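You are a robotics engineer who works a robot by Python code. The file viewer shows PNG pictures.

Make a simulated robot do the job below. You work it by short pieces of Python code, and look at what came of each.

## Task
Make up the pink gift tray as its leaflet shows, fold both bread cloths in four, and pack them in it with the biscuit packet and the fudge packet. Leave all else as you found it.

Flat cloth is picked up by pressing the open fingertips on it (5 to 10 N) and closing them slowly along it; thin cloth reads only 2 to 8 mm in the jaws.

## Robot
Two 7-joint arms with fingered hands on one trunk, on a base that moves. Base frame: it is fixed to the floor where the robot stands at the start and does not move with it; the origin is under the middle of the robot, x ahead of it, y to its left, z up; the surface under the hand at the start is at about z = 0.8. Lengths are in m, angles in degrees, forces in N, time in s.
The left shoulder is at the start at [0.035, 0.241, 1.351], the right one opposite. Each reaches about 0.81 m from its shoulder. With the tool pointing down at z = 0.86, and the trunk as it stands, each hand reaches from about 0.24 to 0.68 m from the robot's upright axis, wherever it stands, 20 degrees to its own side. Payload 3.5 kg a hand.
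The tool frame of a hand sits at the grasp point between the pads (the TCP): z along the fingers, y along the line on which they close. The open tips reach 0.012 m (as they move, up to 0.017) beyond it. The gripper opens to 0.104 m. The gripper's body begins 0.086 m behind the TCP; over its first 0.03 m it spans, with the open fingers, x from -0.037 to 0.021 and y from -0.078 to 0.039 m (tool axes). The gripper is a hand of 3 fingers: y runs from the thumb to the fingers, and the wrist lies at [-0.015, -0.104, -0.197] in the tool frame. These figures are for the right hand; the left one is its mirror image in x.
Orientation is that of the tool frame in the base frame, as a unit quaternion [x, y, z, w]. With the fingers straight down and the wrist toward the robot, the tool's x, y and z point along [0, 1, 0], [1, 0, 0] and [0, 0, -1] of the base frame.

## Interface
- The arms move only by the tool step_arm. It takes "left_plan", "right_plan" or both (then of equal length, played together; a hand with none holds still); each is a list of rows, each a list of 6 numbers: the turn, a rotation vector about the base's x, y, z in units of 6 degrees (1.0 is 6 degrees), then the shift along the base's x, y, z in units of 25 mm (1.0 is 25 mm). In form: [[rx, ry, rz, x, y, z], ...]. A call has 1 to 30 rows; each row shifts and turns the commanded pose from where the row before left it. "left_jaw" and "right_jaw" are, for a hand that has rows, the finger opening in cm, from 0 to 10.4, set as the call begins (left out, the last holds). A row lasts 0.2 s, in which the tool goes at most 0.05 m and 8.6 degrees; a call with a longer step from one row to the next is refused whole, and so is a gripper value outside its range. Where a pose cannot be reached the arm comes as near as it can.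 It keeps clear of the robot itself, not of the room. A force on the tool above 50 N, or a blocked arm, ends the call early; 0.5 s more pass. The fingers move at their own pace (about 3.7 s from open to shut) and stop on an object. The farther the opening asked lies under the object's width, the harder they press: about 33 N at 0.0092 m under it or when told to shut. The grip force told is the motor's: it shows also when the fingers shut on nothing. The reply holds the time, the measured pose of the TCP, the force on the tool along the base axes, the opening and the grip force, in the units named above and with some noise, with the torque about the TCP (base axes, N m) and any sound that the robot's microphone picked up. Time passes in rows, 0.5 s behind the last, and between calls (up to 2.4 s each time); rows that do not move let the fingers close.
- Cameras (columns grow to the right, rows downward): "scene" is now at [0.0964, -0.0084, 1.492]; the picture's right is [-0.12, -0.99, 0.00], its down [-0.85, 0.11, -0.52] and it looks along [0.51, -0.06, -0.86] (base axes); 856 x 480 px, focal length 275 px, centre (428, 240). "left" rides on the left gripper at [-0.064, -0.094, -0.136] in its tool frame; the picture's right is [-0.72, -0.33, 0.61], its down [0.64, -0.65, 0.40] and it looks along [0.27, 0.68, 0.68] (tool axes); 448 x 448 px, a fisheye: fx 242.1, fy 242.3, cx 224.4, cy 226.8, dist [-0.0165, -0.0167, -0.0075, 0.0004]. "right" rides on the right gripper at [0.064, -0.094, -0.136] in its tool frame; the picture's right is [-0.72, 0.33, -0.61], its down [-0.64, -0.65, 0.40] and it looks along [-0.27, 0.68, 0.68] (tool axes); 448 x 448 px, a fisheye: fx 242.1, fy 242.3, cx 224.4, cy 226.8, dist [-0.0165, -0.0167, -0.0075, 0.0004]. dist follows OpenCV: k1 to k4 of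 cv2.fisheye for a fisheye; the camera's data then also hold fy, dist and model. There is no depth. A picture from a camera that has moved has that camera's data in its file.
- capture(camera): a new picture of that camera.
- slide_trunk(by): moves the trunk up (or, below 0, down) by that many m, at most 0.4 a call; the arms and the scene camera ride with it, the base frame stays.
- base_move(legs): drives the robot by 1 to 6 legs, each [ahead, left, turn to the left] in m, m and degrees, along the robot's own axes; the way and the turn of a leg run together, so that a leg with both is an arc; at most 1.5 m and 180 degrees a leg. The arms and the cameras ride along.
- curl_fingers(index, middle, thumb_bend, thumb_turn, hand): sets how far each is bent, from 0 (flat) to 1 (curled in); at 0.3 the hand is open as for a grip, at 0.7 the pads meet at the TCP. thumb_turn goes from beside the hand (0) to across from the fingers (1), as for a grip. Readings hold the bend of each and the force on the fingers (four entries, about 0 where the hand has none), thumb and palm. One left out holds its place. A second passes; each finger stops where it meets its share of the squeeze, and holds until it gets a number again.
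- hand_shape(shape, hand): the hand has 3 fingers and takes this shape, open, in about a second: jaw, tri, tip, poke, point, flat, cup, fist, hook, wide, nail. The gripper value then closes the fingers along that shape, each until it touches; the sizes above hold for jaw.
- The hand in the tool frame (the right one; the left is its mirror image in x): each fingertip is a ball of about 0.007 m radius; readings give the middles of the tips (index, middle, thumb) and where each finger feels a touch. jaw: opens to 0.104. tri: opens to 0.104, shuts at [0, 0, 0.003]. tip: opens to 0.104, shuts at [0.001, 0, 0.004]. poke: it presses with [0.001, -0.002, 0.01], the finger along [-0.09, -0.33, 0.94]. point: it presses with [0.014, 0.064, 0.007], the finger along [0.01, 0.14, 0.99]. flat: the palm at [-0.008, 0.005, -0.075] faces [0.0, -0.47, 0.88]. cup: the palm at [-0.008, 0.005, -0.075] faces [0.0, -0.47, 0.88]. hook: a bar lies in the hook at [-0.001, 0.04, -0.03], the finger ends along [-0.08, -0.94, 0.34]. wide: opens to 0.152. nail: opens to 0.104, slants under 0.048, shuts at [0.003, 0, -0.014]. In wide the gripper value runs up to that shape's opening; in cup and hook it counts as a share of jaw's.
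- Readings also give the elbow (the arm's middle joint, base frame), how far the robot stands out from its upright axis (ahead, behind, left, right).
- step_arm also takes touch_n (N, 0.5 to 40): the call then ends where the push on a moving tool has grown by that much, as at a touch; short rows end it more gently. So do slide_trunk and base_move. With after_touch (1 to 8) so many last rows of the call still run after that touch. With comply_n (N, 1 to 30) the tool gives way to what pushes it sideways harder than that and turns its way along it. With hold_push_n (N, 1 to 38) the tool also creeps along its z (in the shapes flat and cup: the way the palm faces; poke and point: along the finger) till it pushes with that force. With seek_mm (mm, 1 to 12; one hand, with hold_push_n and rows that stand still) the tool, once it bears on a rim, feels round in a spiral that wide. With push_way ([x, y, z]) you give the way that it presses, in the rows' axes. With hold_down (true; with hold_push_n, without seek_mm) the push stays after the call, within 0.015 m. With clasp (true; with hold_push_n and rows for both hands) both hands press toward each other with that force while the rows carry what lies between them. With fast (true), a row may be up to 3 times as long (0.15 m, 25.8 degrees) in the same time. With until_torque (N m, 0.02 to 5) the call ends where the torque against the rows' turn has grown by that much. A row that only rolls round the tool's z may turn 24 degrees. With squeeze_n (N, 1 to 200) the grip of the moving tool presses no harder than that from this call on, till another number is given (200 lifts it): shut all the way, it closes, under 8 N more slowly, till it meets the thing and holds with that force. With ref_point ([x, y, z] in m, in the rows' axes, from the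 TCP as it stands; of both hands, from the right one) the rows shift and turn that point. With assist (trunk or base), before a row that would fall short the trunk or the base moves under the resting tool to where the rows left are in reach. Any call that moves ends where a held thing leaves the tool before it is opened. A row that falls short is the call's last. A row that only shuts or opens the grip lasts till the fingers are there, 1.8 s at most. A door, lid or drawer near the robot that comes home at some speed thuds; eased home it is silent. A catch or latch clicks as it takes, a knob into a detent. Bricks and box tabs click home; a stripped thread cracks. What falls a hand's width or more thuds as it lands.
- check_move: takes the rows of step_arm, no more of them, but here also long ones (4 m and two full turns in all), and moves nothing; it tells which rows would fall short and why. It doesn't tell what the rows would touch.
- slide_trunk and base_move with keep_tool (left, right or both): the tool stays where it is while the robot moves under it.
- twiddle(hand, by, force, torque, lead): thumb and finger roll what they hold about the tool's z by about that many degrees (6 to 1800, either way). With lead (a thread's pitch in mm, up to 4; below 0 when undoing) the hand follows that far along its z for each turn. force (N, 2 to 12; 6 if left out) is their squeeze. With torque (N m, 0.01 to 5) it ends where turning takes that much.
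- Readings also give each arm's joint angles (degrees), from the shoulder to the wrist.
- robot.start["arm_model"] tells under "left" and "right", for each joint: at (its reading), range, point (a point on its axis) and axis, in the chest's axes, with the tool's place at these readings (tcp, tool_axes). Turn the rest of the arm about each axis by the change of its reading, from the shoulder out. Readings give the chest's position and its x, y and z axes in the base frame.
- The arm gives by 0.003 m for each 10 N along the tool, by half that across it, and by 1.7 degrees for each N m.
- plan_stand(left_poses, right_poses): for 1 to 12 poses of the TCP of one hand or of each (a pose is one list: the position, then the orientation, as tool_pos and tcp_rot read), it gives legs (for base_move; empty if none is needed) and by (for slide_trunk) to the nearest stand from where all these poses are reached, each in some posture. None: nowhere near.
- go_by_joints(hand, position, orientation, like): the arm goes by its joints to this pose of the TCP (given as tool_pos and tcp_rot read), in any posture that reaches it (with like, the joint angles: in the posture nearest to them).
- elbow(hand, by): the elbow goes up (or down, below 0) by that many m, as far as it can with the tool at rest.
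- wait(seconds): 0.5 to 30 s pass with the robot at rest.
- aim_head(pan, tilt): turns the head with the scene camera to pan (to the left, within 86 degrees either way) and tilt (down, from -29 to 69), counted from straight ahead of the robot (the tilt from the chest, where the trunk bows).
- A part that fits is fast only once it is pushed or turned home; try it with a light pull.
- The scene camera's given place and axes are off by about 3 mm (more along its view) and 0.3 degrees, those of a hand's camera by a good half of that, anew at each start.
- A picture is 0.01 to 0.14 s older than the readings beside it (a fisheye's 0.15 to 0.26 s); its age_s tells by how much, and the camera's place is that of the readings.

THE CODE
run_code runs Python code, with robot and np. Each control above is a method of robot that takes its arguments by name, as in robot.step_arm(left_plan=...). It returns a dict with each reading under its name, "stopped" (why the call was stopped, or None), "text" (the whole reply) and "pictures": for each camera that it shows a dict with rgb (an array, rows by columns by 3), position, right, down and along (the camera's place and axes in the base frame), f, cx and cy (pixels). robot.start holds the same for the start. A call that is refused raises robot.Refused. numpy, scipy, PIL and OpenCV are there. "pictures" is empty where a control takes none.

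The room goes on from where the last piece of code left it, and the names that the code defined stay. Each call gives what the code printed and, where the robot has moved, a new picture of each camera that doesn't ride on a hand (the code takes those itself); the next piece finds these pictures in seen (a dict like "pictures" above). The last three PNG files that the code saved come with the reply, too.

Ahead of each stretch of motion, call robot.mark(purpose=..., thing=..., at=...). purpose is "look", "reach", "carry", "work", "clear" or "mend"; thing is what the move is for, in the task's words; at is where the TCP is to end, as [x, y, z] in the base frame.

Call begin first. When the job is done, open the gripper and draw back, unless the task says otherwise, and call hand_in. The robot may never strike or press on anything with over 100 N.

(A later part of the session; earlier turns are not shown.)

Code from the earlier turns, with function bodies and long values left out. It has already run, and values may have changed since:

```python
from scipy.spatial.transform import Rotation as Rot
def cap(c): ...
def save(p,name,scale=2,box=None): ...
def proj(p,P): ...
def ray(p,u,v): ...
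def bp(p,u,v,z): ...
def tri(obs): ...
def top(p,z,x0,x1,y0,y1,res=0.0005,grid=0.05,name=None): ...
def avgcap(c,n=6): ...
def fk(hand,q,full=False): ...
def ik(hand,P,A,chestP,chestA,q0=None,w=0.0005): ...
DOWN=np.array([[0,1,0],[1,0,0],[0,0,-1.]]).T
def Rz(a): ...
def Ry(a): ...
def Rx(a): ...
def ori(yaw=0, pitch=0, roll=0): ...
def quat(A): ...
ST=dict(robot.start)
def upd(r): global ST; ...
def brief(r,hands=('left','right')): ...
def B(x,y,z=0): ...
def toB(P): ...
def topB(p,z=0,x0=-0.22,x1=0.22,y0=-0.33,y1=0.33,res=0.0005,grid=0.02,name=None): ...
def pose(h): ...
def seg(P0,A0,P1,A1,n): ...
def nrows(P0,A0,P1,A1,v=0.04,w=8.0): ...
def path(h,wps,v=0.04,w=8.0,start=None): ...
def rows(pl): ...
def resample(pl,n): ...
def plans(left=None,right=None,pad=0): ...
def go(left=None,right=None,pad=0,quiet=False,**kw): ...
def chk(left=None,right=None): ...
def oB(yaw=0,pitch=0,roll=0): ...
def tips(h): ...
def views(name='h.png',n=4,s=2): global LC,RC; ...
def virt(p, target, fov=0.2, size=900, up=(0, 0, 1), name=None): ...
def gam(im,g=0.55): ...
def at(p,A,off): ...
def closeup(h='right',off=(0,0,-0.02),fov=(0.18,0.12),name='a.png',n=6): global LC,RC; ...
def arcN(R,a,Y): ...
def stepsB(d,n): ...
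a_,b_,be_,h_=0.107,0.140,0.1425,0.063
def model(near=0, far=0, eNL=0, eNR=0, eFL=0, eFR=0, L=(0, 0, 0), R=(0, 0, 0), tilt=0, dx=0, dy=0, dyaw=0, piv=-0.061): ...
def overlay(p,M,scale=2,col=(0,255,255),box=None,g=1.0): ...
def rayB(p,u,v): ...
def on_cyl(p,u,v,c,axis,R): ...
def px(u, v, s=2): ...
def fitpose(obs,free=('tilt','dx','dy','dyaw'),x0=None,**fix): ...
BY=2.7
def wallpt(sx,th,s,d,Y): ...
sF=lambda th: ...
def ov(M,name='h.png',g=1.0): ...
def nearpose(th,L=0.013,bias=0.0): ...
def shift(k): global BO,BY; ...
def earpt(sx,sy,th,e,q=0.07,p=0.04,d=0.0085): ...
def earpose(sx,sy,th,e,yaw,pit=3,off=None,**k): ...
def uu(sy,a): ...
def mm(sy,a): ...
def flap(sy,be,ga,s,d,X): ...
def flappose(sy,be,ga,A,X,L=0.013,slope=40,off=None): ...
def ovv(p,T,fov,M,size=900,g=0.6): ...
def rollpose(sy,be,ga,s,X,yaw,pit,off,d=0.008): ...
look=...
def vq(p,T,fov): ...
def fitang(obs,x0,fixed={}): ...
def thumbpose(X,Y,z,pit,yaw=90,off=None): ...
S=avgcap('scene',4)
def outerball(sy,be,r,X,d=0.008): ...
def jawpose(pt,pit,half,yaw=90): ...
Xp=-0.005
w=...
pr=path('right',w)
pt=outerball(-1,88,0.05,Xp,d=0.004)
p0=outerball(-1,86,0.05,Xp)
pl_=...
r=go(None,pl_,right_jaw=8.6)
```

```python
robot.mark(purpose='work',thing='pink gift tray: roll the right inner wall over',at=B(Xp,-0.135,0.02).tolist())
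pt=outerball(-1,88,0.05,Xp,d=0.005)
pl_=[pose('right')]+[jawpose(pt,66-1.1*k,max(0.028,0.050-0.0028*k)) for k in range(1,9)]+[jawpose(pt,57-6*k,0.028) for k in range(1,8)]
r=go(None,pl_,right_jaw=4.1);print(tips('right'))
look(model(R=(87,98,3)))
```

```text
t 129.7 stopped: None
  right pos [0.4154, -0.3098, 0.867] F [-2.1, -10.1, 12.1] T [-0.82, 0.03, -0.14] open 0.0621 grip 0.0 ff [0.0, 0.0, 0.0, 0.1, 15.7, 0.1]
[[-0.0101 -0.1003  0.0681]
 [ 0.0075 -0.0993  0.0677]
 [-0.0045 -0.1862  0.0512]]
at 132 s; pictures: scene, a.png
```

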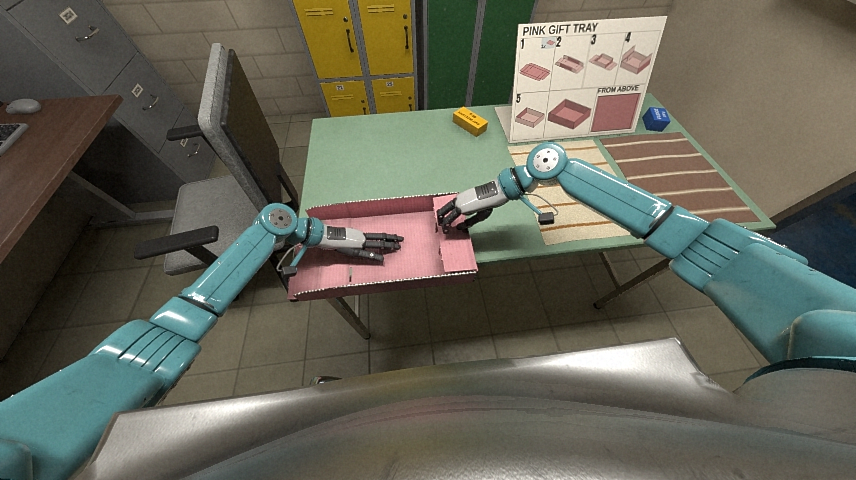

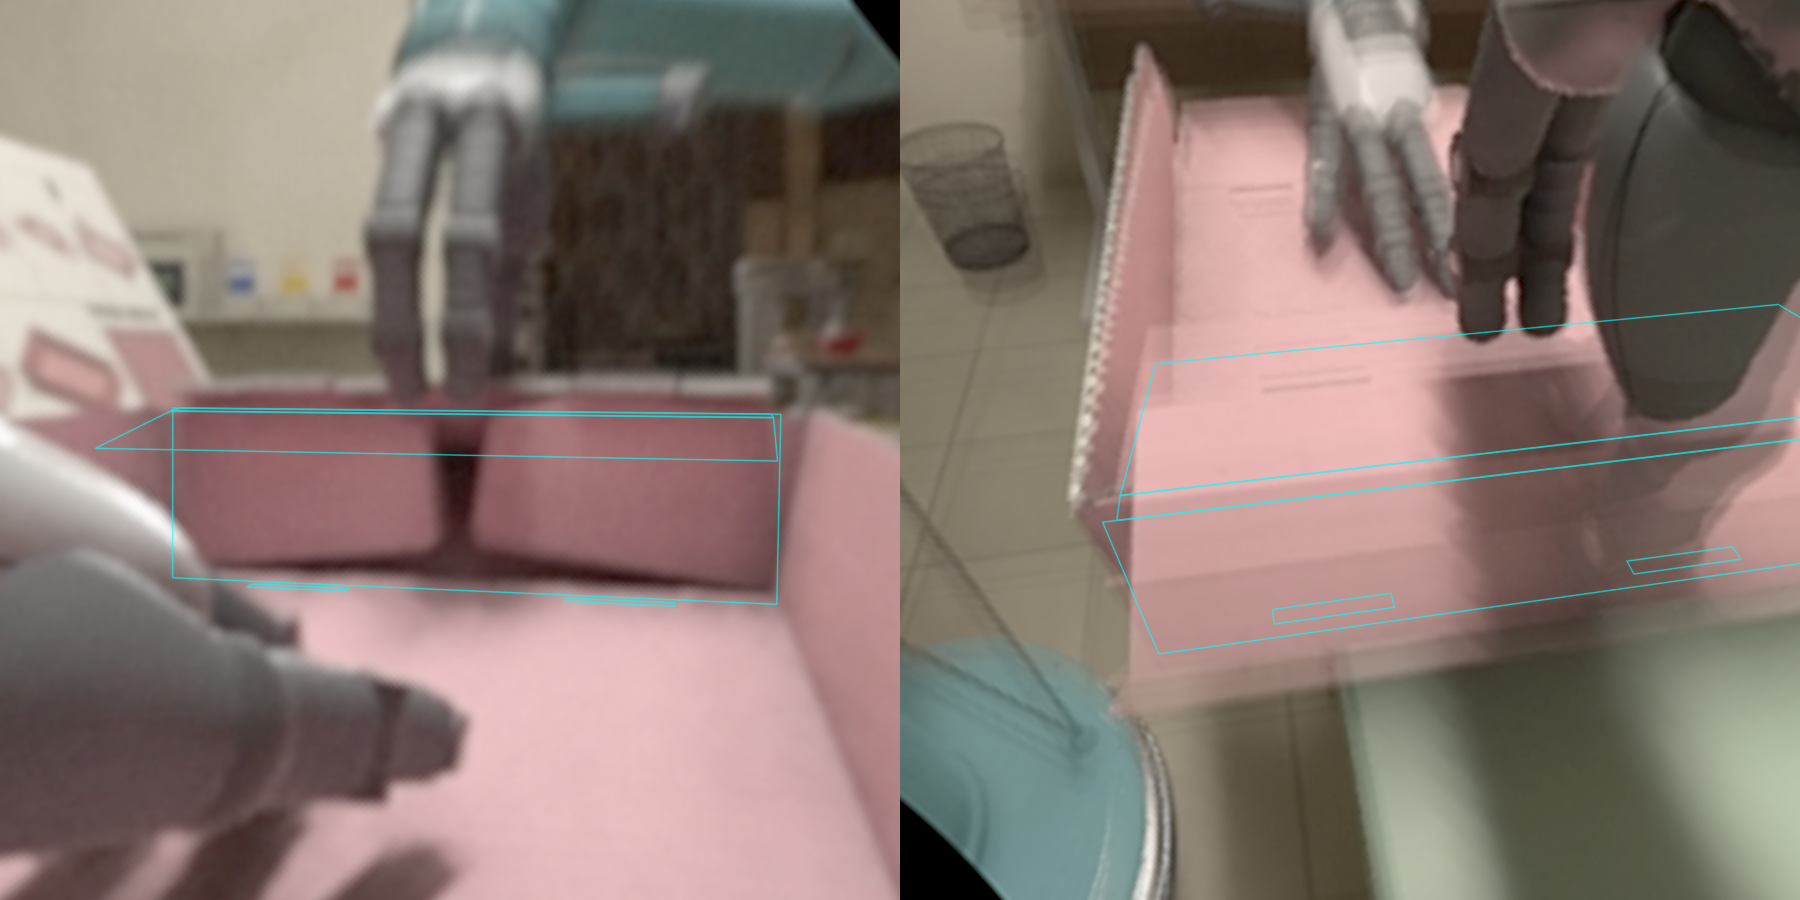

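```python
r=upd(robot.wait(seconds=0.5));brief(r);print(tips('right'),r['right_fingertips'],r['right_bend'])
look(model(R=(87,98,3)));views()
S=avgcap('scene',4);save(S,'c.png',4,(380,140,620,320))
```

```text
t 133.2 stopped: None
  left pos [0.4098, -0.0687, 0.7669] F [1.3, 1.1, 27.4] T [-2.7, -0.58, 0.1] open 0.0 grip 0.0 ff [1.2, 26.1, 0.0, 0.1, 0.0, 0.1]
  right pos [0.4185, -0.2936, 0.8811] F [5.2, 16.9, 31.0] T [-0.28, 0.02, -0.01] open 0.0493 grip 0.0 ff [0.1, 0.0, 0.1, 0.0, 32.9, 0.1]
  >> left_mean force: [1.29, 1.85, 26.61]
  >> right_mean force: [4.77, 14.08, 27.54]
[[-0.0062 -0.0845  0.0834]
 [ 0.0113 -0.0846  0.0839]
 [-0.001  -0.1302  0.0717]] [[0.0065, 0.027, 0.0039], [-0.011, 0.0271, 0.0036], [0.0011, -0.0201, 0.0023]] [0.54, 0.54, 0.42, 1.0]
at 134 s; pictures: scene, a.png, h.png, c.png
```

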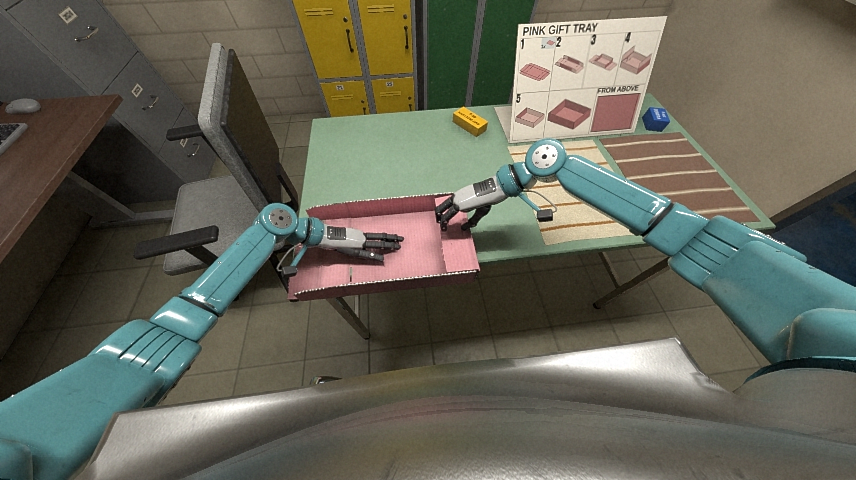

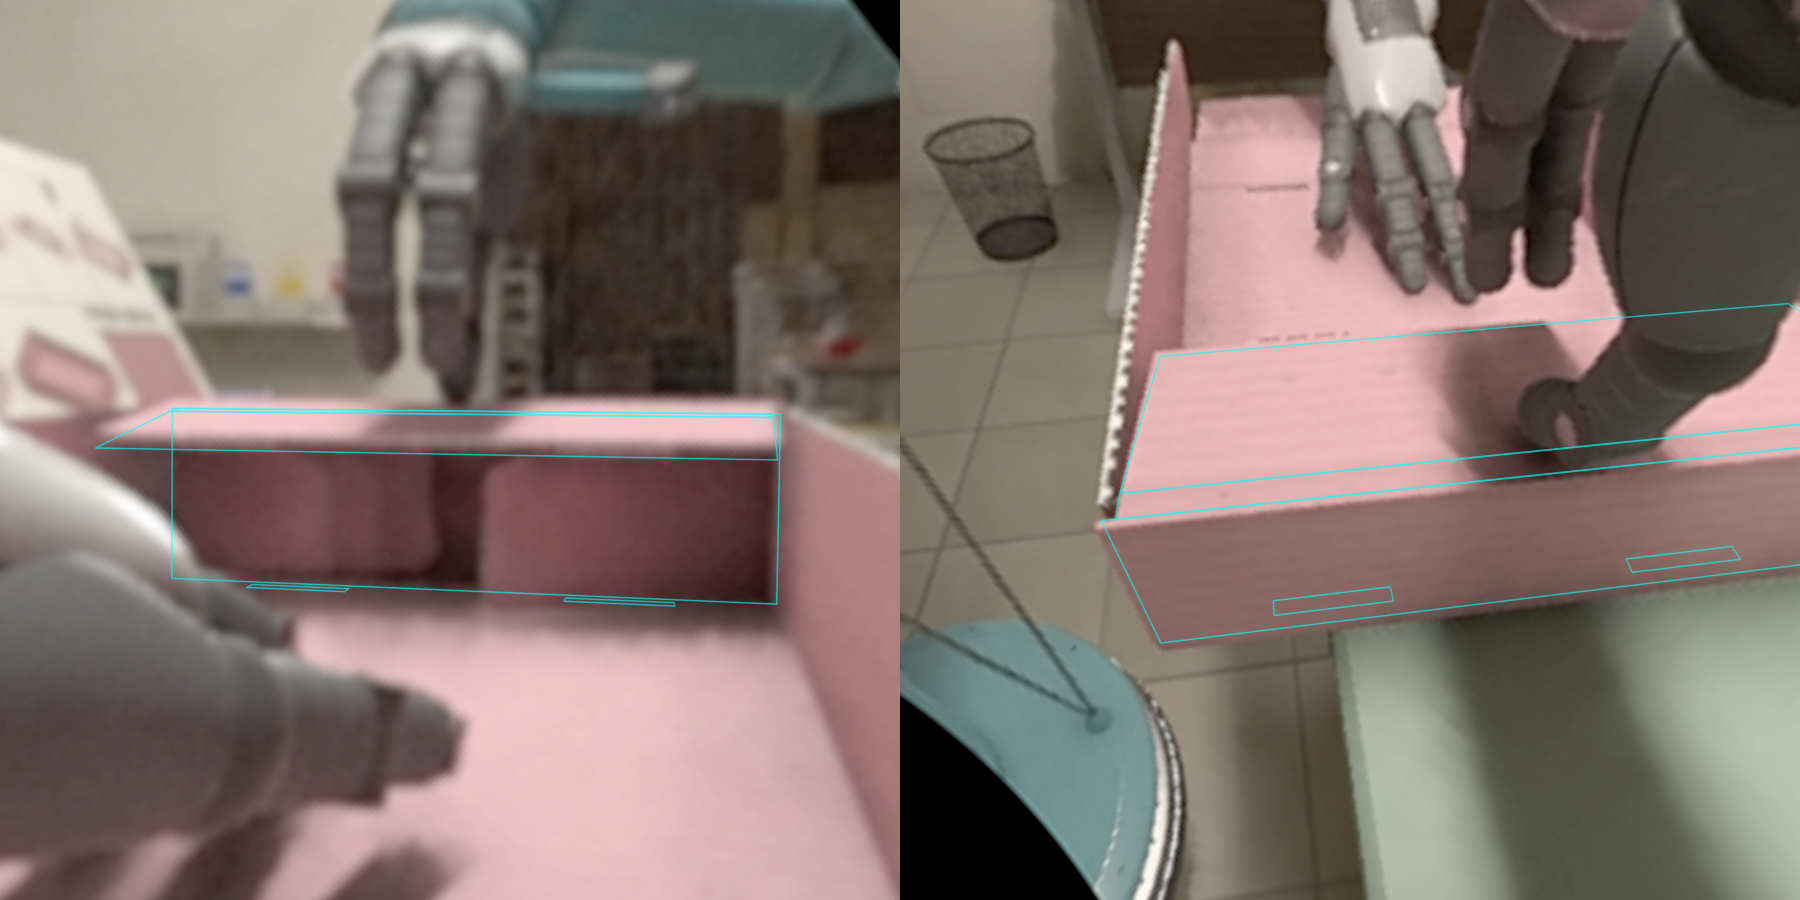

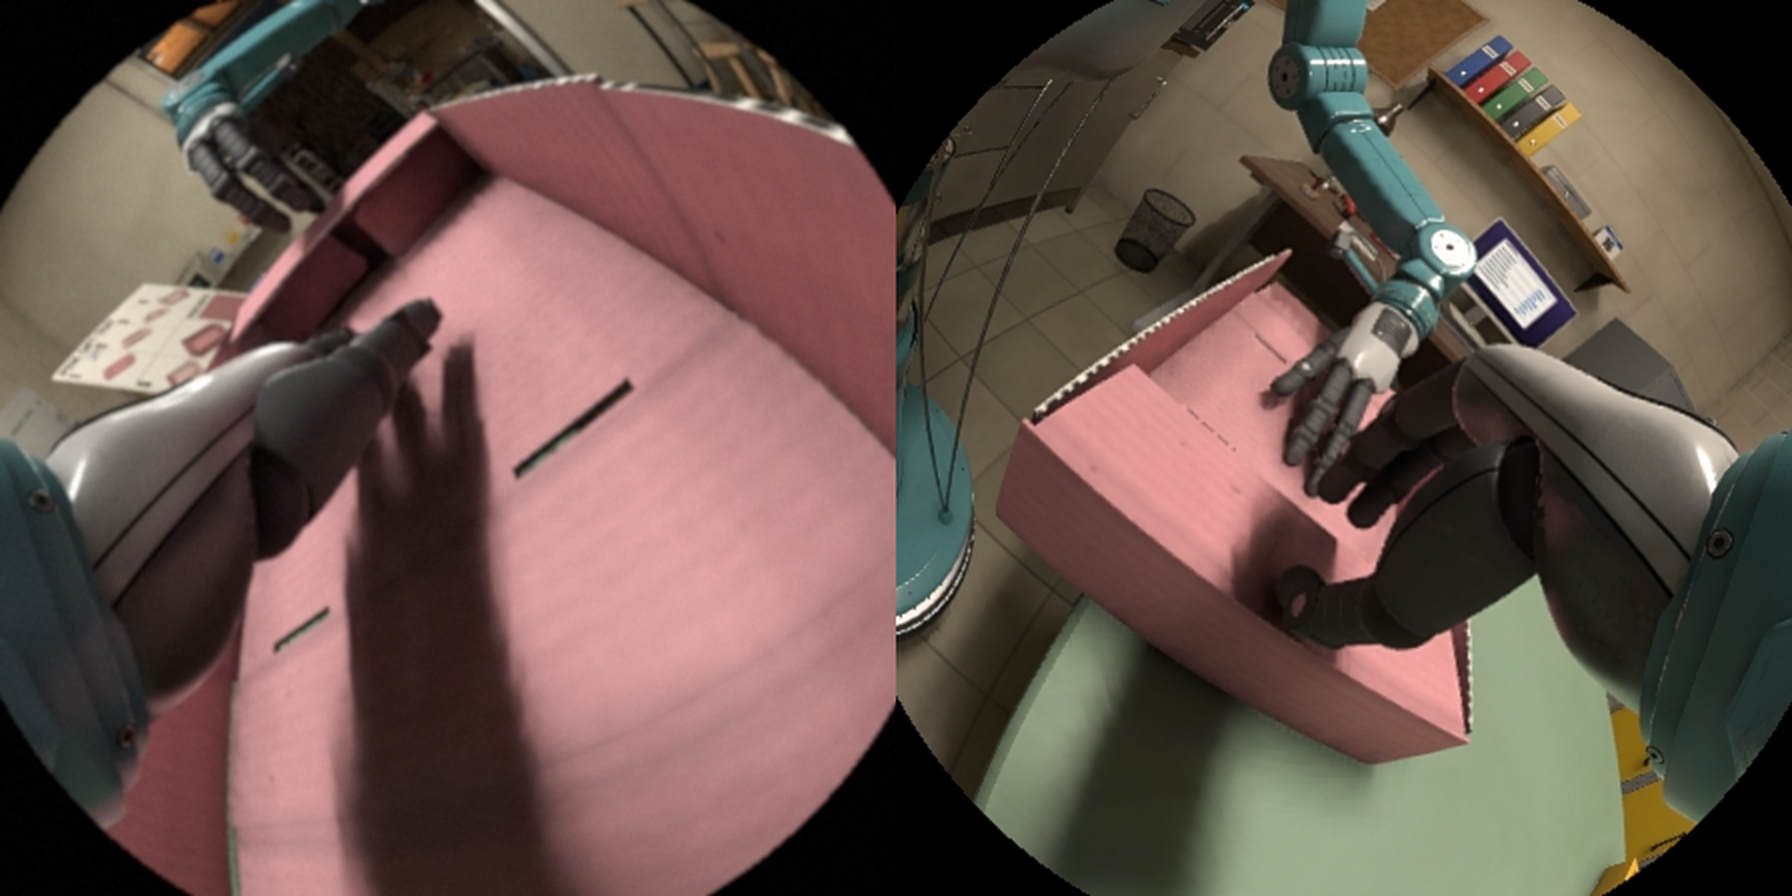

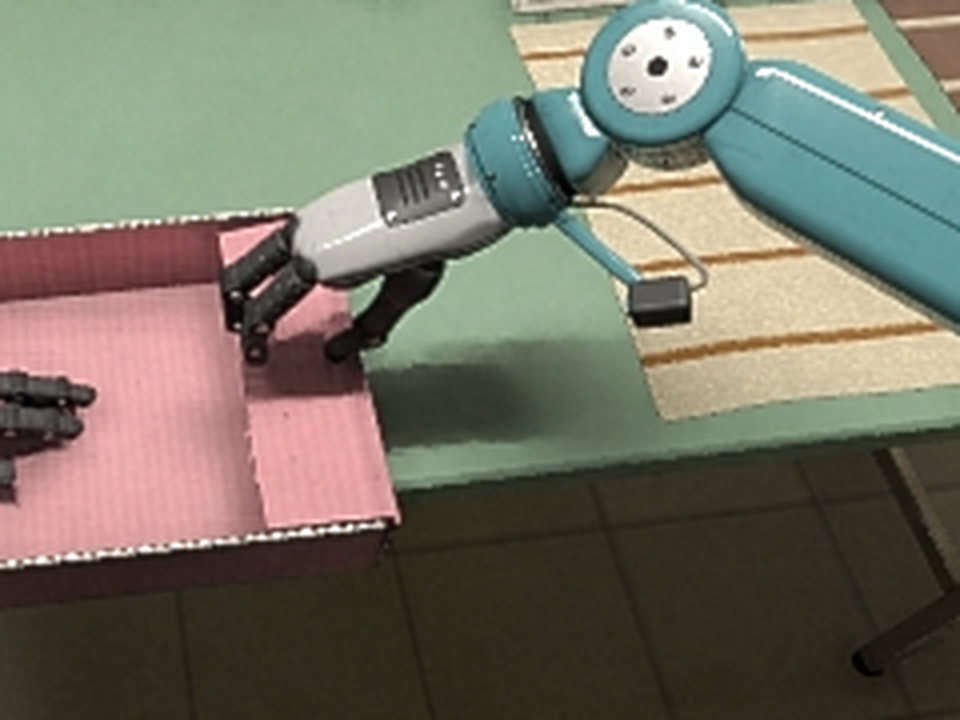

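```python
P,A=pose('right');print(toB(P),Rot.from_matrix(Rz(BY+90).T@A@DOWN.T).as_euler('xyz',degrees=True))
def relpath(h,off,d,dpit,n,axis=None,yaw=90):
    # shift the tool point 'off' by d (B axes) and pitch by dpit about it
    P,A=pose(h);p=P+A@np.array(off);ax=Rz(BY+yaw)@np.array([0,-1.,0]);out=[(P,A)]
    for k in range(1,n+1):
        A1=Rot.from_rotvec(ax*np.radians(dpit*k/n)).as_matrix()@A
        out.append((at(p+Rz(BY)@np.array(d,float)*k/n,A1,off),A1))
    return out
robot.mark(purpose='mend',thing='pink gift tray: right inner wall',at=B(Xp,-0.125,0.055).tolist())
r=go(None,relpath('right',ST['right_fingertips'][2],[0,-0.006,0.007],-24,5),pad=1);print(tips('right'),r['right_fingertips'])
look(model(R=(87,98,3)))
```

```text
[ 0.00013486 -0.11155247  0.0796    ] [ -0.55849942 -16.31056736  -0.21117959]
t 135.8 stopped: None
  right pos [0.4149, -0.307, 0.8657] F [0.6, 0.6, 8.1] T [0.03, 0.12, -0.03] open 0.0406 grip 5.2 ff [6.4, 0.0, 0.0, 0.0, 3.5, 0.0]
[[-0.0101 -0.102   0.0566]
 [ 0.0063 -0.1019  0.0584]
 [-0.005  -0.1577  0.0664]] [[0.006, 0.0236, 0.0043], [-0.0104, 0.0235, 0.0025], [0.0006, -0.0329, 0.0026]]
at 136 s; pictures: scene, a.png
```

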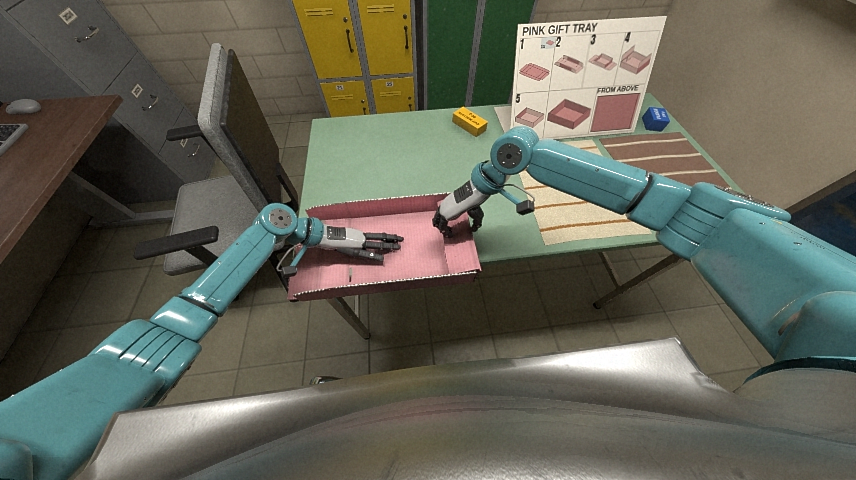

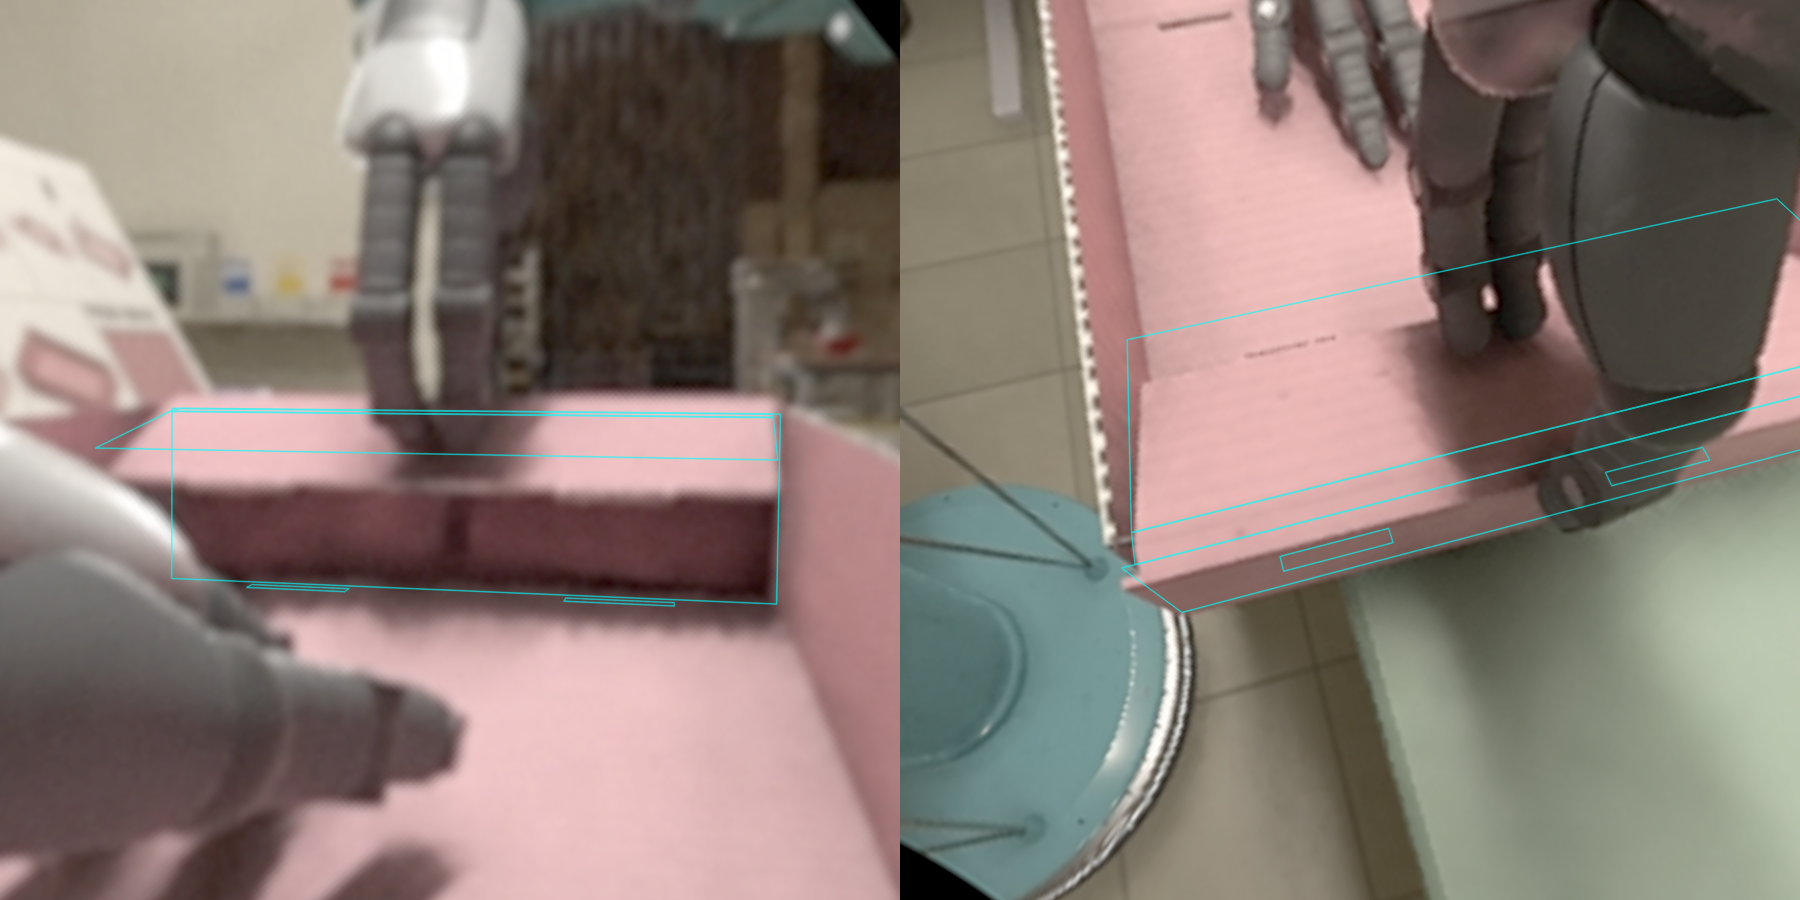

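```python
views()
p=cap('scene'); save(p,'s.png',2)
brief(ST,('left','right'))
print(tips('right'))
```

```text
t 135.8 stopped: None
  left pos [0.4104, -0.0692, 0.7671] F [-0.1, 3.7, 29.6] T [-2.94, -0.63, 0.06] open 0.0 grip 0.2 ff [3.3, 26.0, 0.0, 0.0, 0.0, 0.0]
  right pos [0.4149, -0.307, 0.8657] F [0.6, 0.6, 8.1] T [0.03, 0.12, -0.03] open 0.0406 grip 5.2 ff [6.4, 0.0, 0.0, 0.0, 3.5, 0.0]
[[-0.0101 -0.102   0.0566]
 [ 0.0063 -0.1019  0.0584]
 [-0.005  -0.1577  0.0664]]
at 136 s; pictures: h.png, s.png
```

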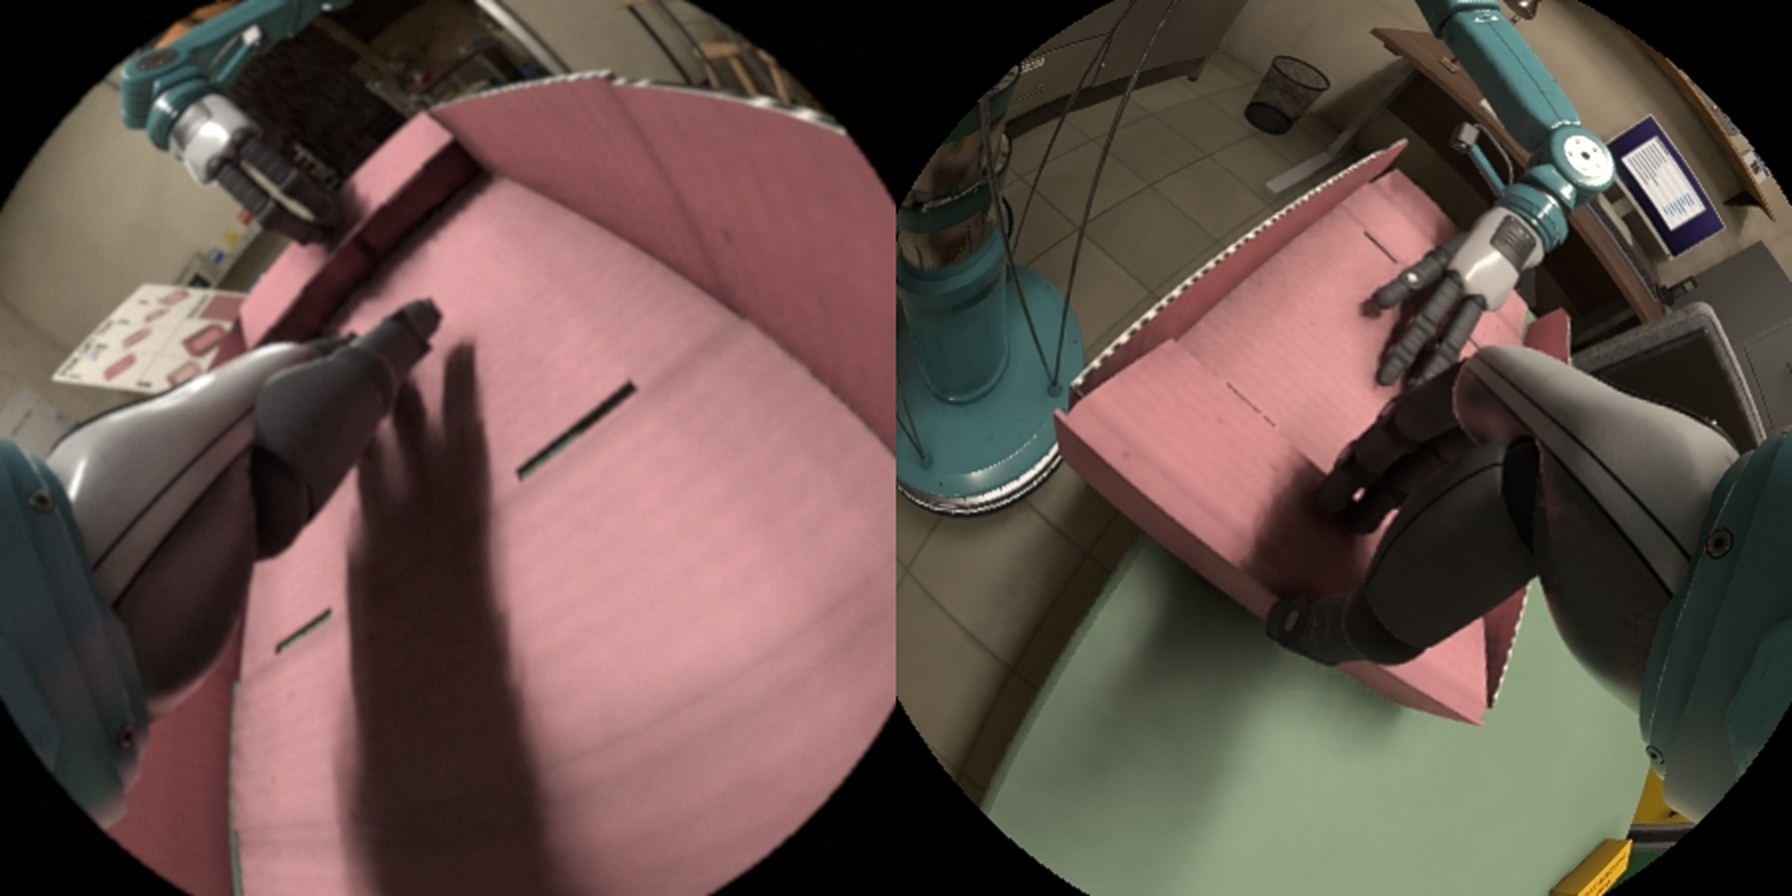

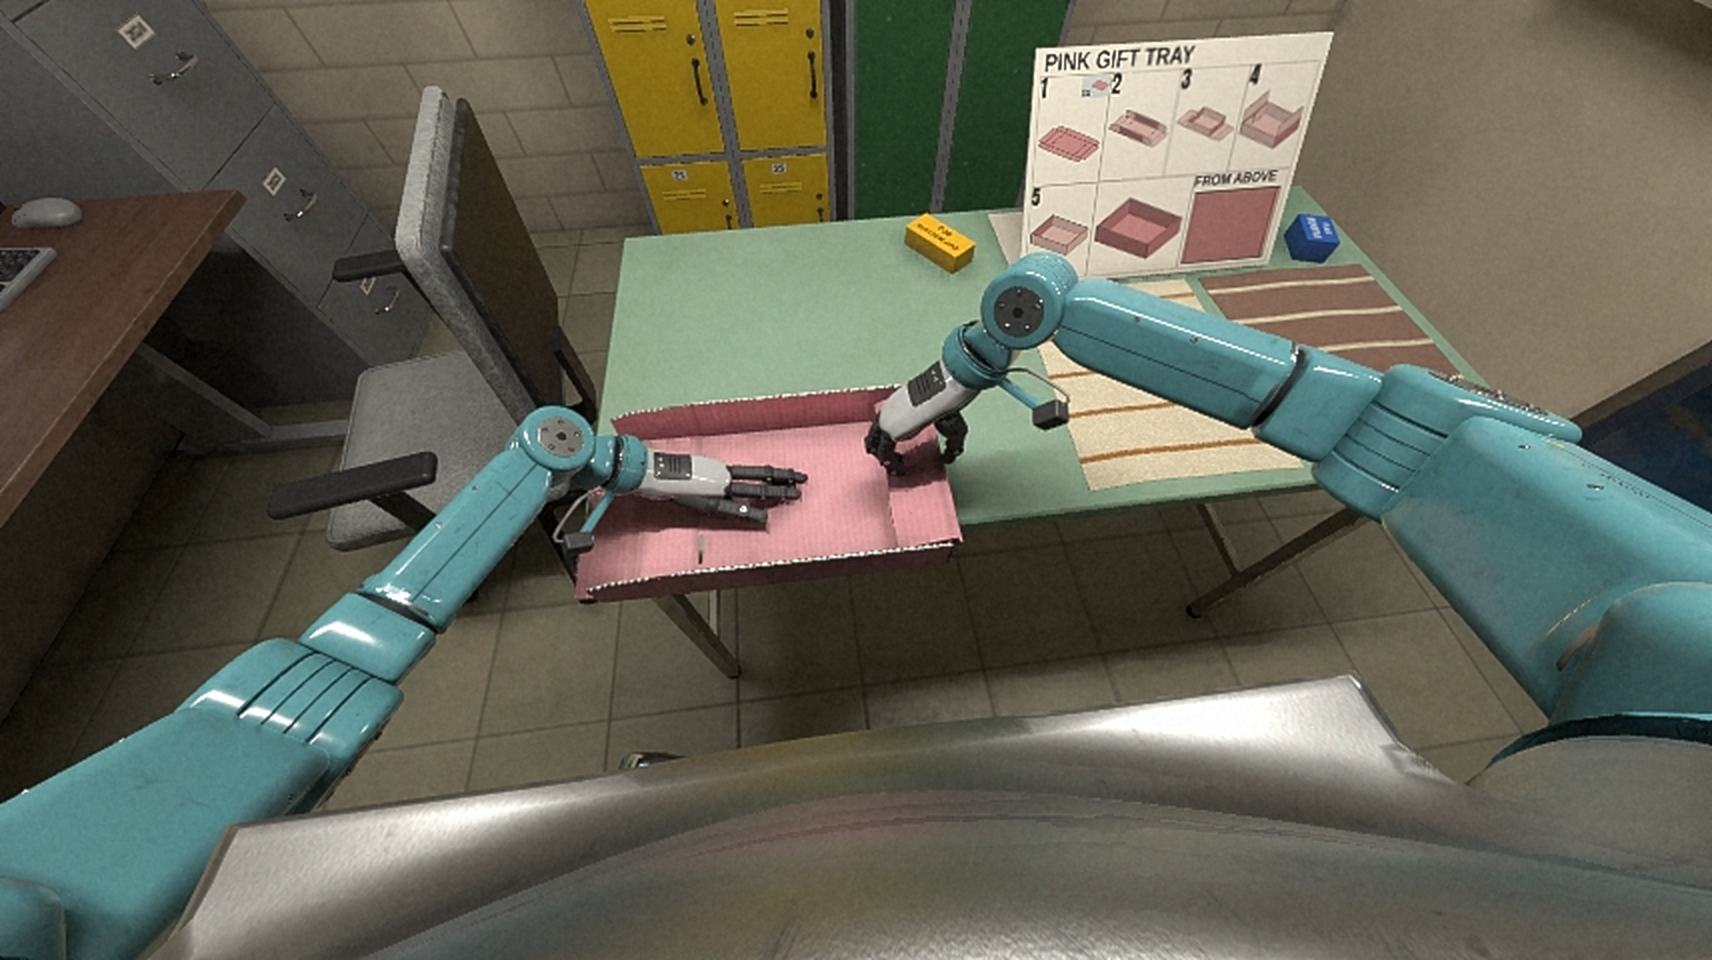

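```python
def pinchpose(f,t,X=-0.005,yaw=90,sy=-1):
    # f,t: (Y',z) of finger and thumb balls
    f=np.array(f);t=np.array(t);d=f-t;pit=np.degrees(np.arctan2(d[1],abs(d[0])));m=(f+t)/2
    A=oB(yaw,pit);return at(B(X,m[0],m[1]),A,np.array([0,0,0.003])),A
robot.mark(purpose='work',thing='right inner wall of the pink gift tray',at=pinchpose((-0.105,0.036),(-0.152,0.037))[0].tolist())
pR=path('right',[pinchpose((-0.107,0.050),(-0.154,0.052))+(0.005,),pinchpose((-0.1055,0.036),(-0.1525,0.037))+(0.005,)])
r=chk(right=pR)
if 'every row' in r['text']:
    r=go(right=pR,right_jaw=3.3,touch_n=14,pad=2)
    print(tips('right'))
    views()
```

```text
every row is in reach
right fingertips at the last pose, as now bent (base frame): [[0.407, -0.29, 0.831], [0.424, -0.288, 0.832], [0.416, -0.346, 0.834]]
t 137.9 stopped: None
  right pos [0.4139, -0.3114, 0.8381] F [0.2, 1.6, 3.4] T [-0.01, 0.01, 0.0] open 0.0281 grip 0.9 ff [2.5, 0.4, 0.0, 0.0, 0.1, 0.0]
  >> left_mean force: [0.02, 3.36, 27.95]
  >> right_mean force: [0.15, 0.92, 4.72]
[[-0.0114 -0.1118  0.0331]
 [ 0.0054 -0.1116  0.0318]
 [-0.0053 -0.1543  0.0349]]
at 138 s; pictures: scene, h.png
```

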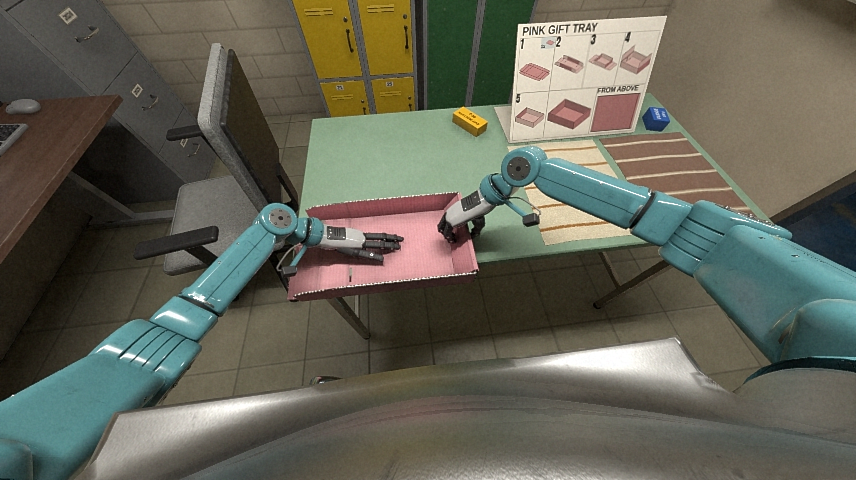

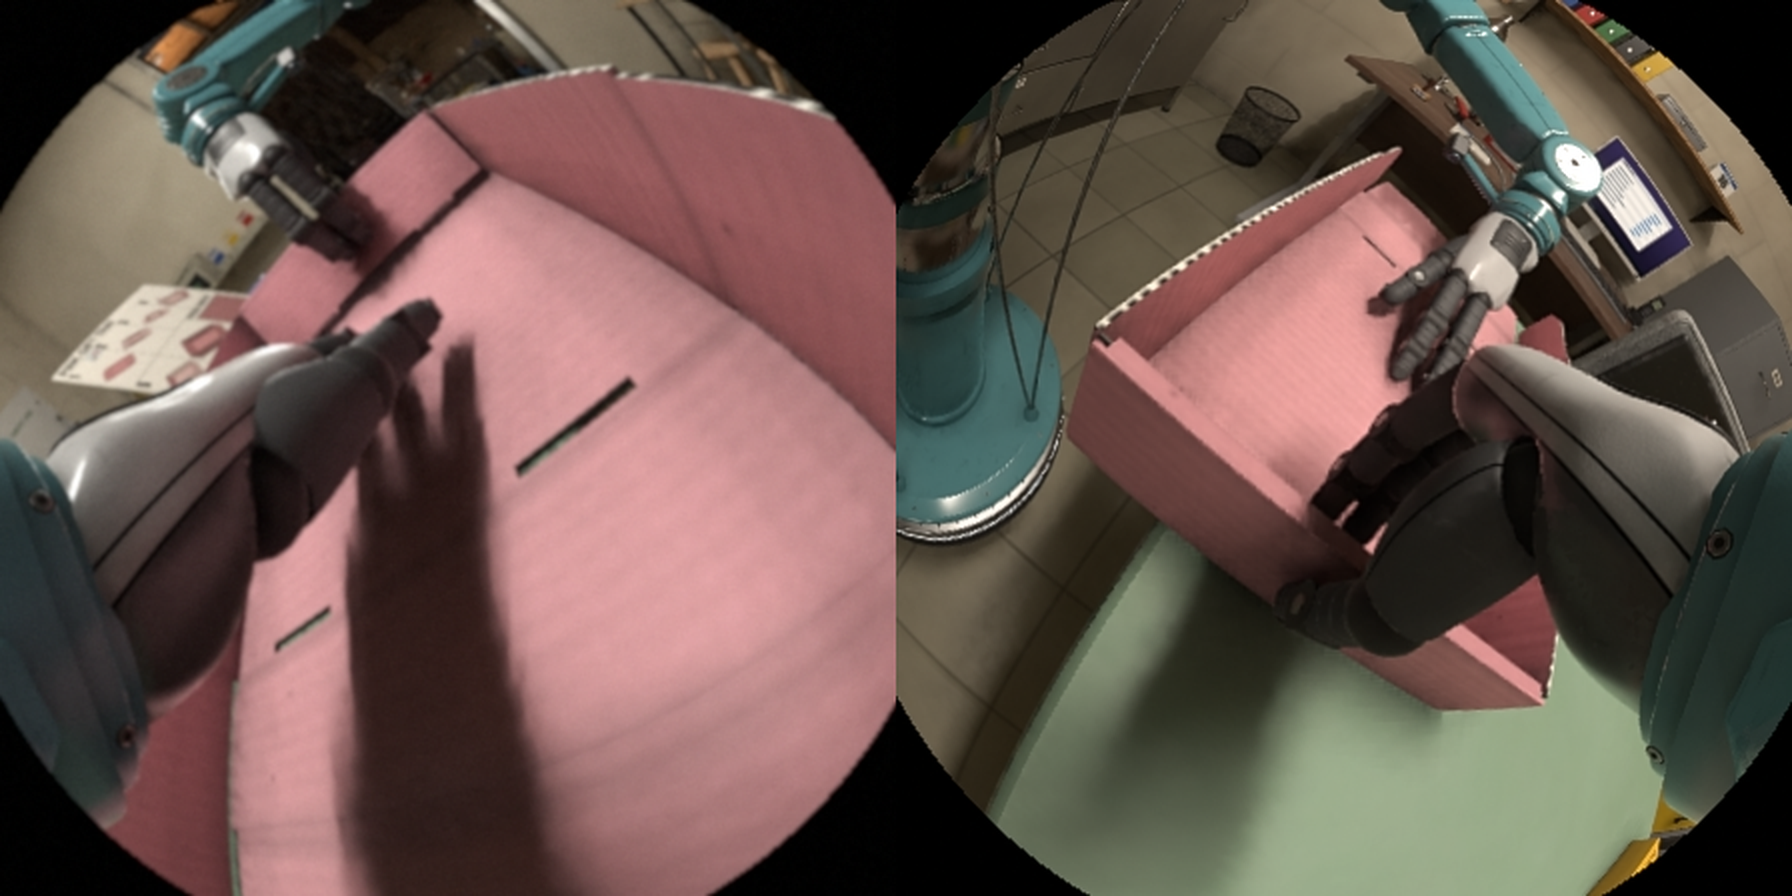

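```python
w=pinchpose((-0.127,0.019),(-0.150,0.019))
robot.mark(purpose='work',thing='right inner wall of the pink gift tray',at=w[0].tolist())
pR=path('right',[pinchpose((-0.118,0.022),(-0.152,0.022))+(0.004,),w+(0.002,)])
r=chk(right=pR)
if 'every row' in r['text']:
    r=go(right=pR,right_jaw=0,squeeze_n=15,pad=5)
    print(r['text'])
    print(tips('right'))
    look(None,-1,'a.png')
    views()
```

```text
every row is in reach
right fingertips at the last pose, as now bent (base frame): [[0.408, -0.306, 0.818], [0.425, -0.304, 0.817], [0.416, -0.347, 0.818]]
t 139.2 stopped: stopped in row 1 (right hand): the held thing left the tool; the commanded pose is now the measured one
  right pos [0.4139, -0.3127, 0.8357] F [1.0, -0.9, 0.8] T [-0.01, 0.04, -0.02] open 0.022 grip 11.1 ff [4.2, 0.7, 0.0, 0.0, 6.2, 0.0]
clock: 139.2
left_tool_pos: [0.4106, -0.0693, 0.767]
left_tcp_rot: [0.993, 0.071, 0.017, 0.091]
left_contact_force: [-0.5, 4.2, 28.3]
left_still pressing with: 28
left_torque: [-2.88, -0.65, 0.0]
left_opening: 0.096
left_grasp_force: 0.1
left_shape: flat
left_bend: [0.0, 0.0, 0.32, 0.0]
left_finger forces: [0.8, 27.3, 0.0, 0.0, 0.1, 0.0]
left_fingertips: [[-0.0115, 0.0966, -0.0255], [0.0112, 0.1068, -0.0198], [-0.0405, 0.0576, -0.0465]]
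left_touch: [[-0.012, 0.0952, -0.0195], [0.0104, 0.1064, -0.0153], -]
left_joint angles: [32.9, 24.6, -39.1, 69.7, 82.6, -62.2, -78.2]
left_elbow: [0.143, 0.146, 1.01]
right_tool_pos: [0.4139, -0.3127, 0.8357]
right_tcp_rot: [-0.029, 1.0, -0.01, -0.001]
right_contact_force: [1.0, -0.9, 0.8]
right_torque: [-0.01, 0.04, -0.02]
right_opening: 0.022
right_grasp_force: 11.1
right_shape: jaw
right_bend: [0.67, 0.66, 0.58, 1.0]
right_finger forces: [4.2, 0.7, 0.0, 0.0, 6.2, 0.0]
right_fingertips: [[0.006, 0.012, 0.003], [-0.0105, 0.0141, 0.0029], [-0.0003, -0.0211, 0.0014]]
right_touch: [[0.0061, 0.009, 0.005], [-0.0103, 0.0082, 0.0043], [0.0003, -0.0162, 0.002]]
right_joint angles: [51.9, 36.9, -65.9, 86.6, 85.8, -60.1, -54.8]
right_elbow: [0.235, -0.6, 1.081]
right joints allow a turn about the tool's z of: [160.0, -130.0]
trunk travel left (down, up): [-0.346, 0.409]
robot x, y, heading: [-0.0394, -0.2143, 3.8]
stands out: [0.51, 0.24, 0.43, 0.48]
chest position: [-0.0064, -0.2139, 1.2515]
chest axes: [[0.9937, 0.063, -0.0922], [-0.0633, 0.998, -0.0002], [0.092, 0.0061, 0.9957]]
head pan, tilt: [-7.1, 58.8]
stopped in row 1 (right hand): the held thing left the tool; the commanded pose is now the measured one
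[[-0.0116 -0.1184  0.031 ]
 [ 0.0049 -0.1163  0.031 ]
 [-0.0053 -0.1515  0.0332]]
at 140 s; pictures: scene, a.png, h.png
```

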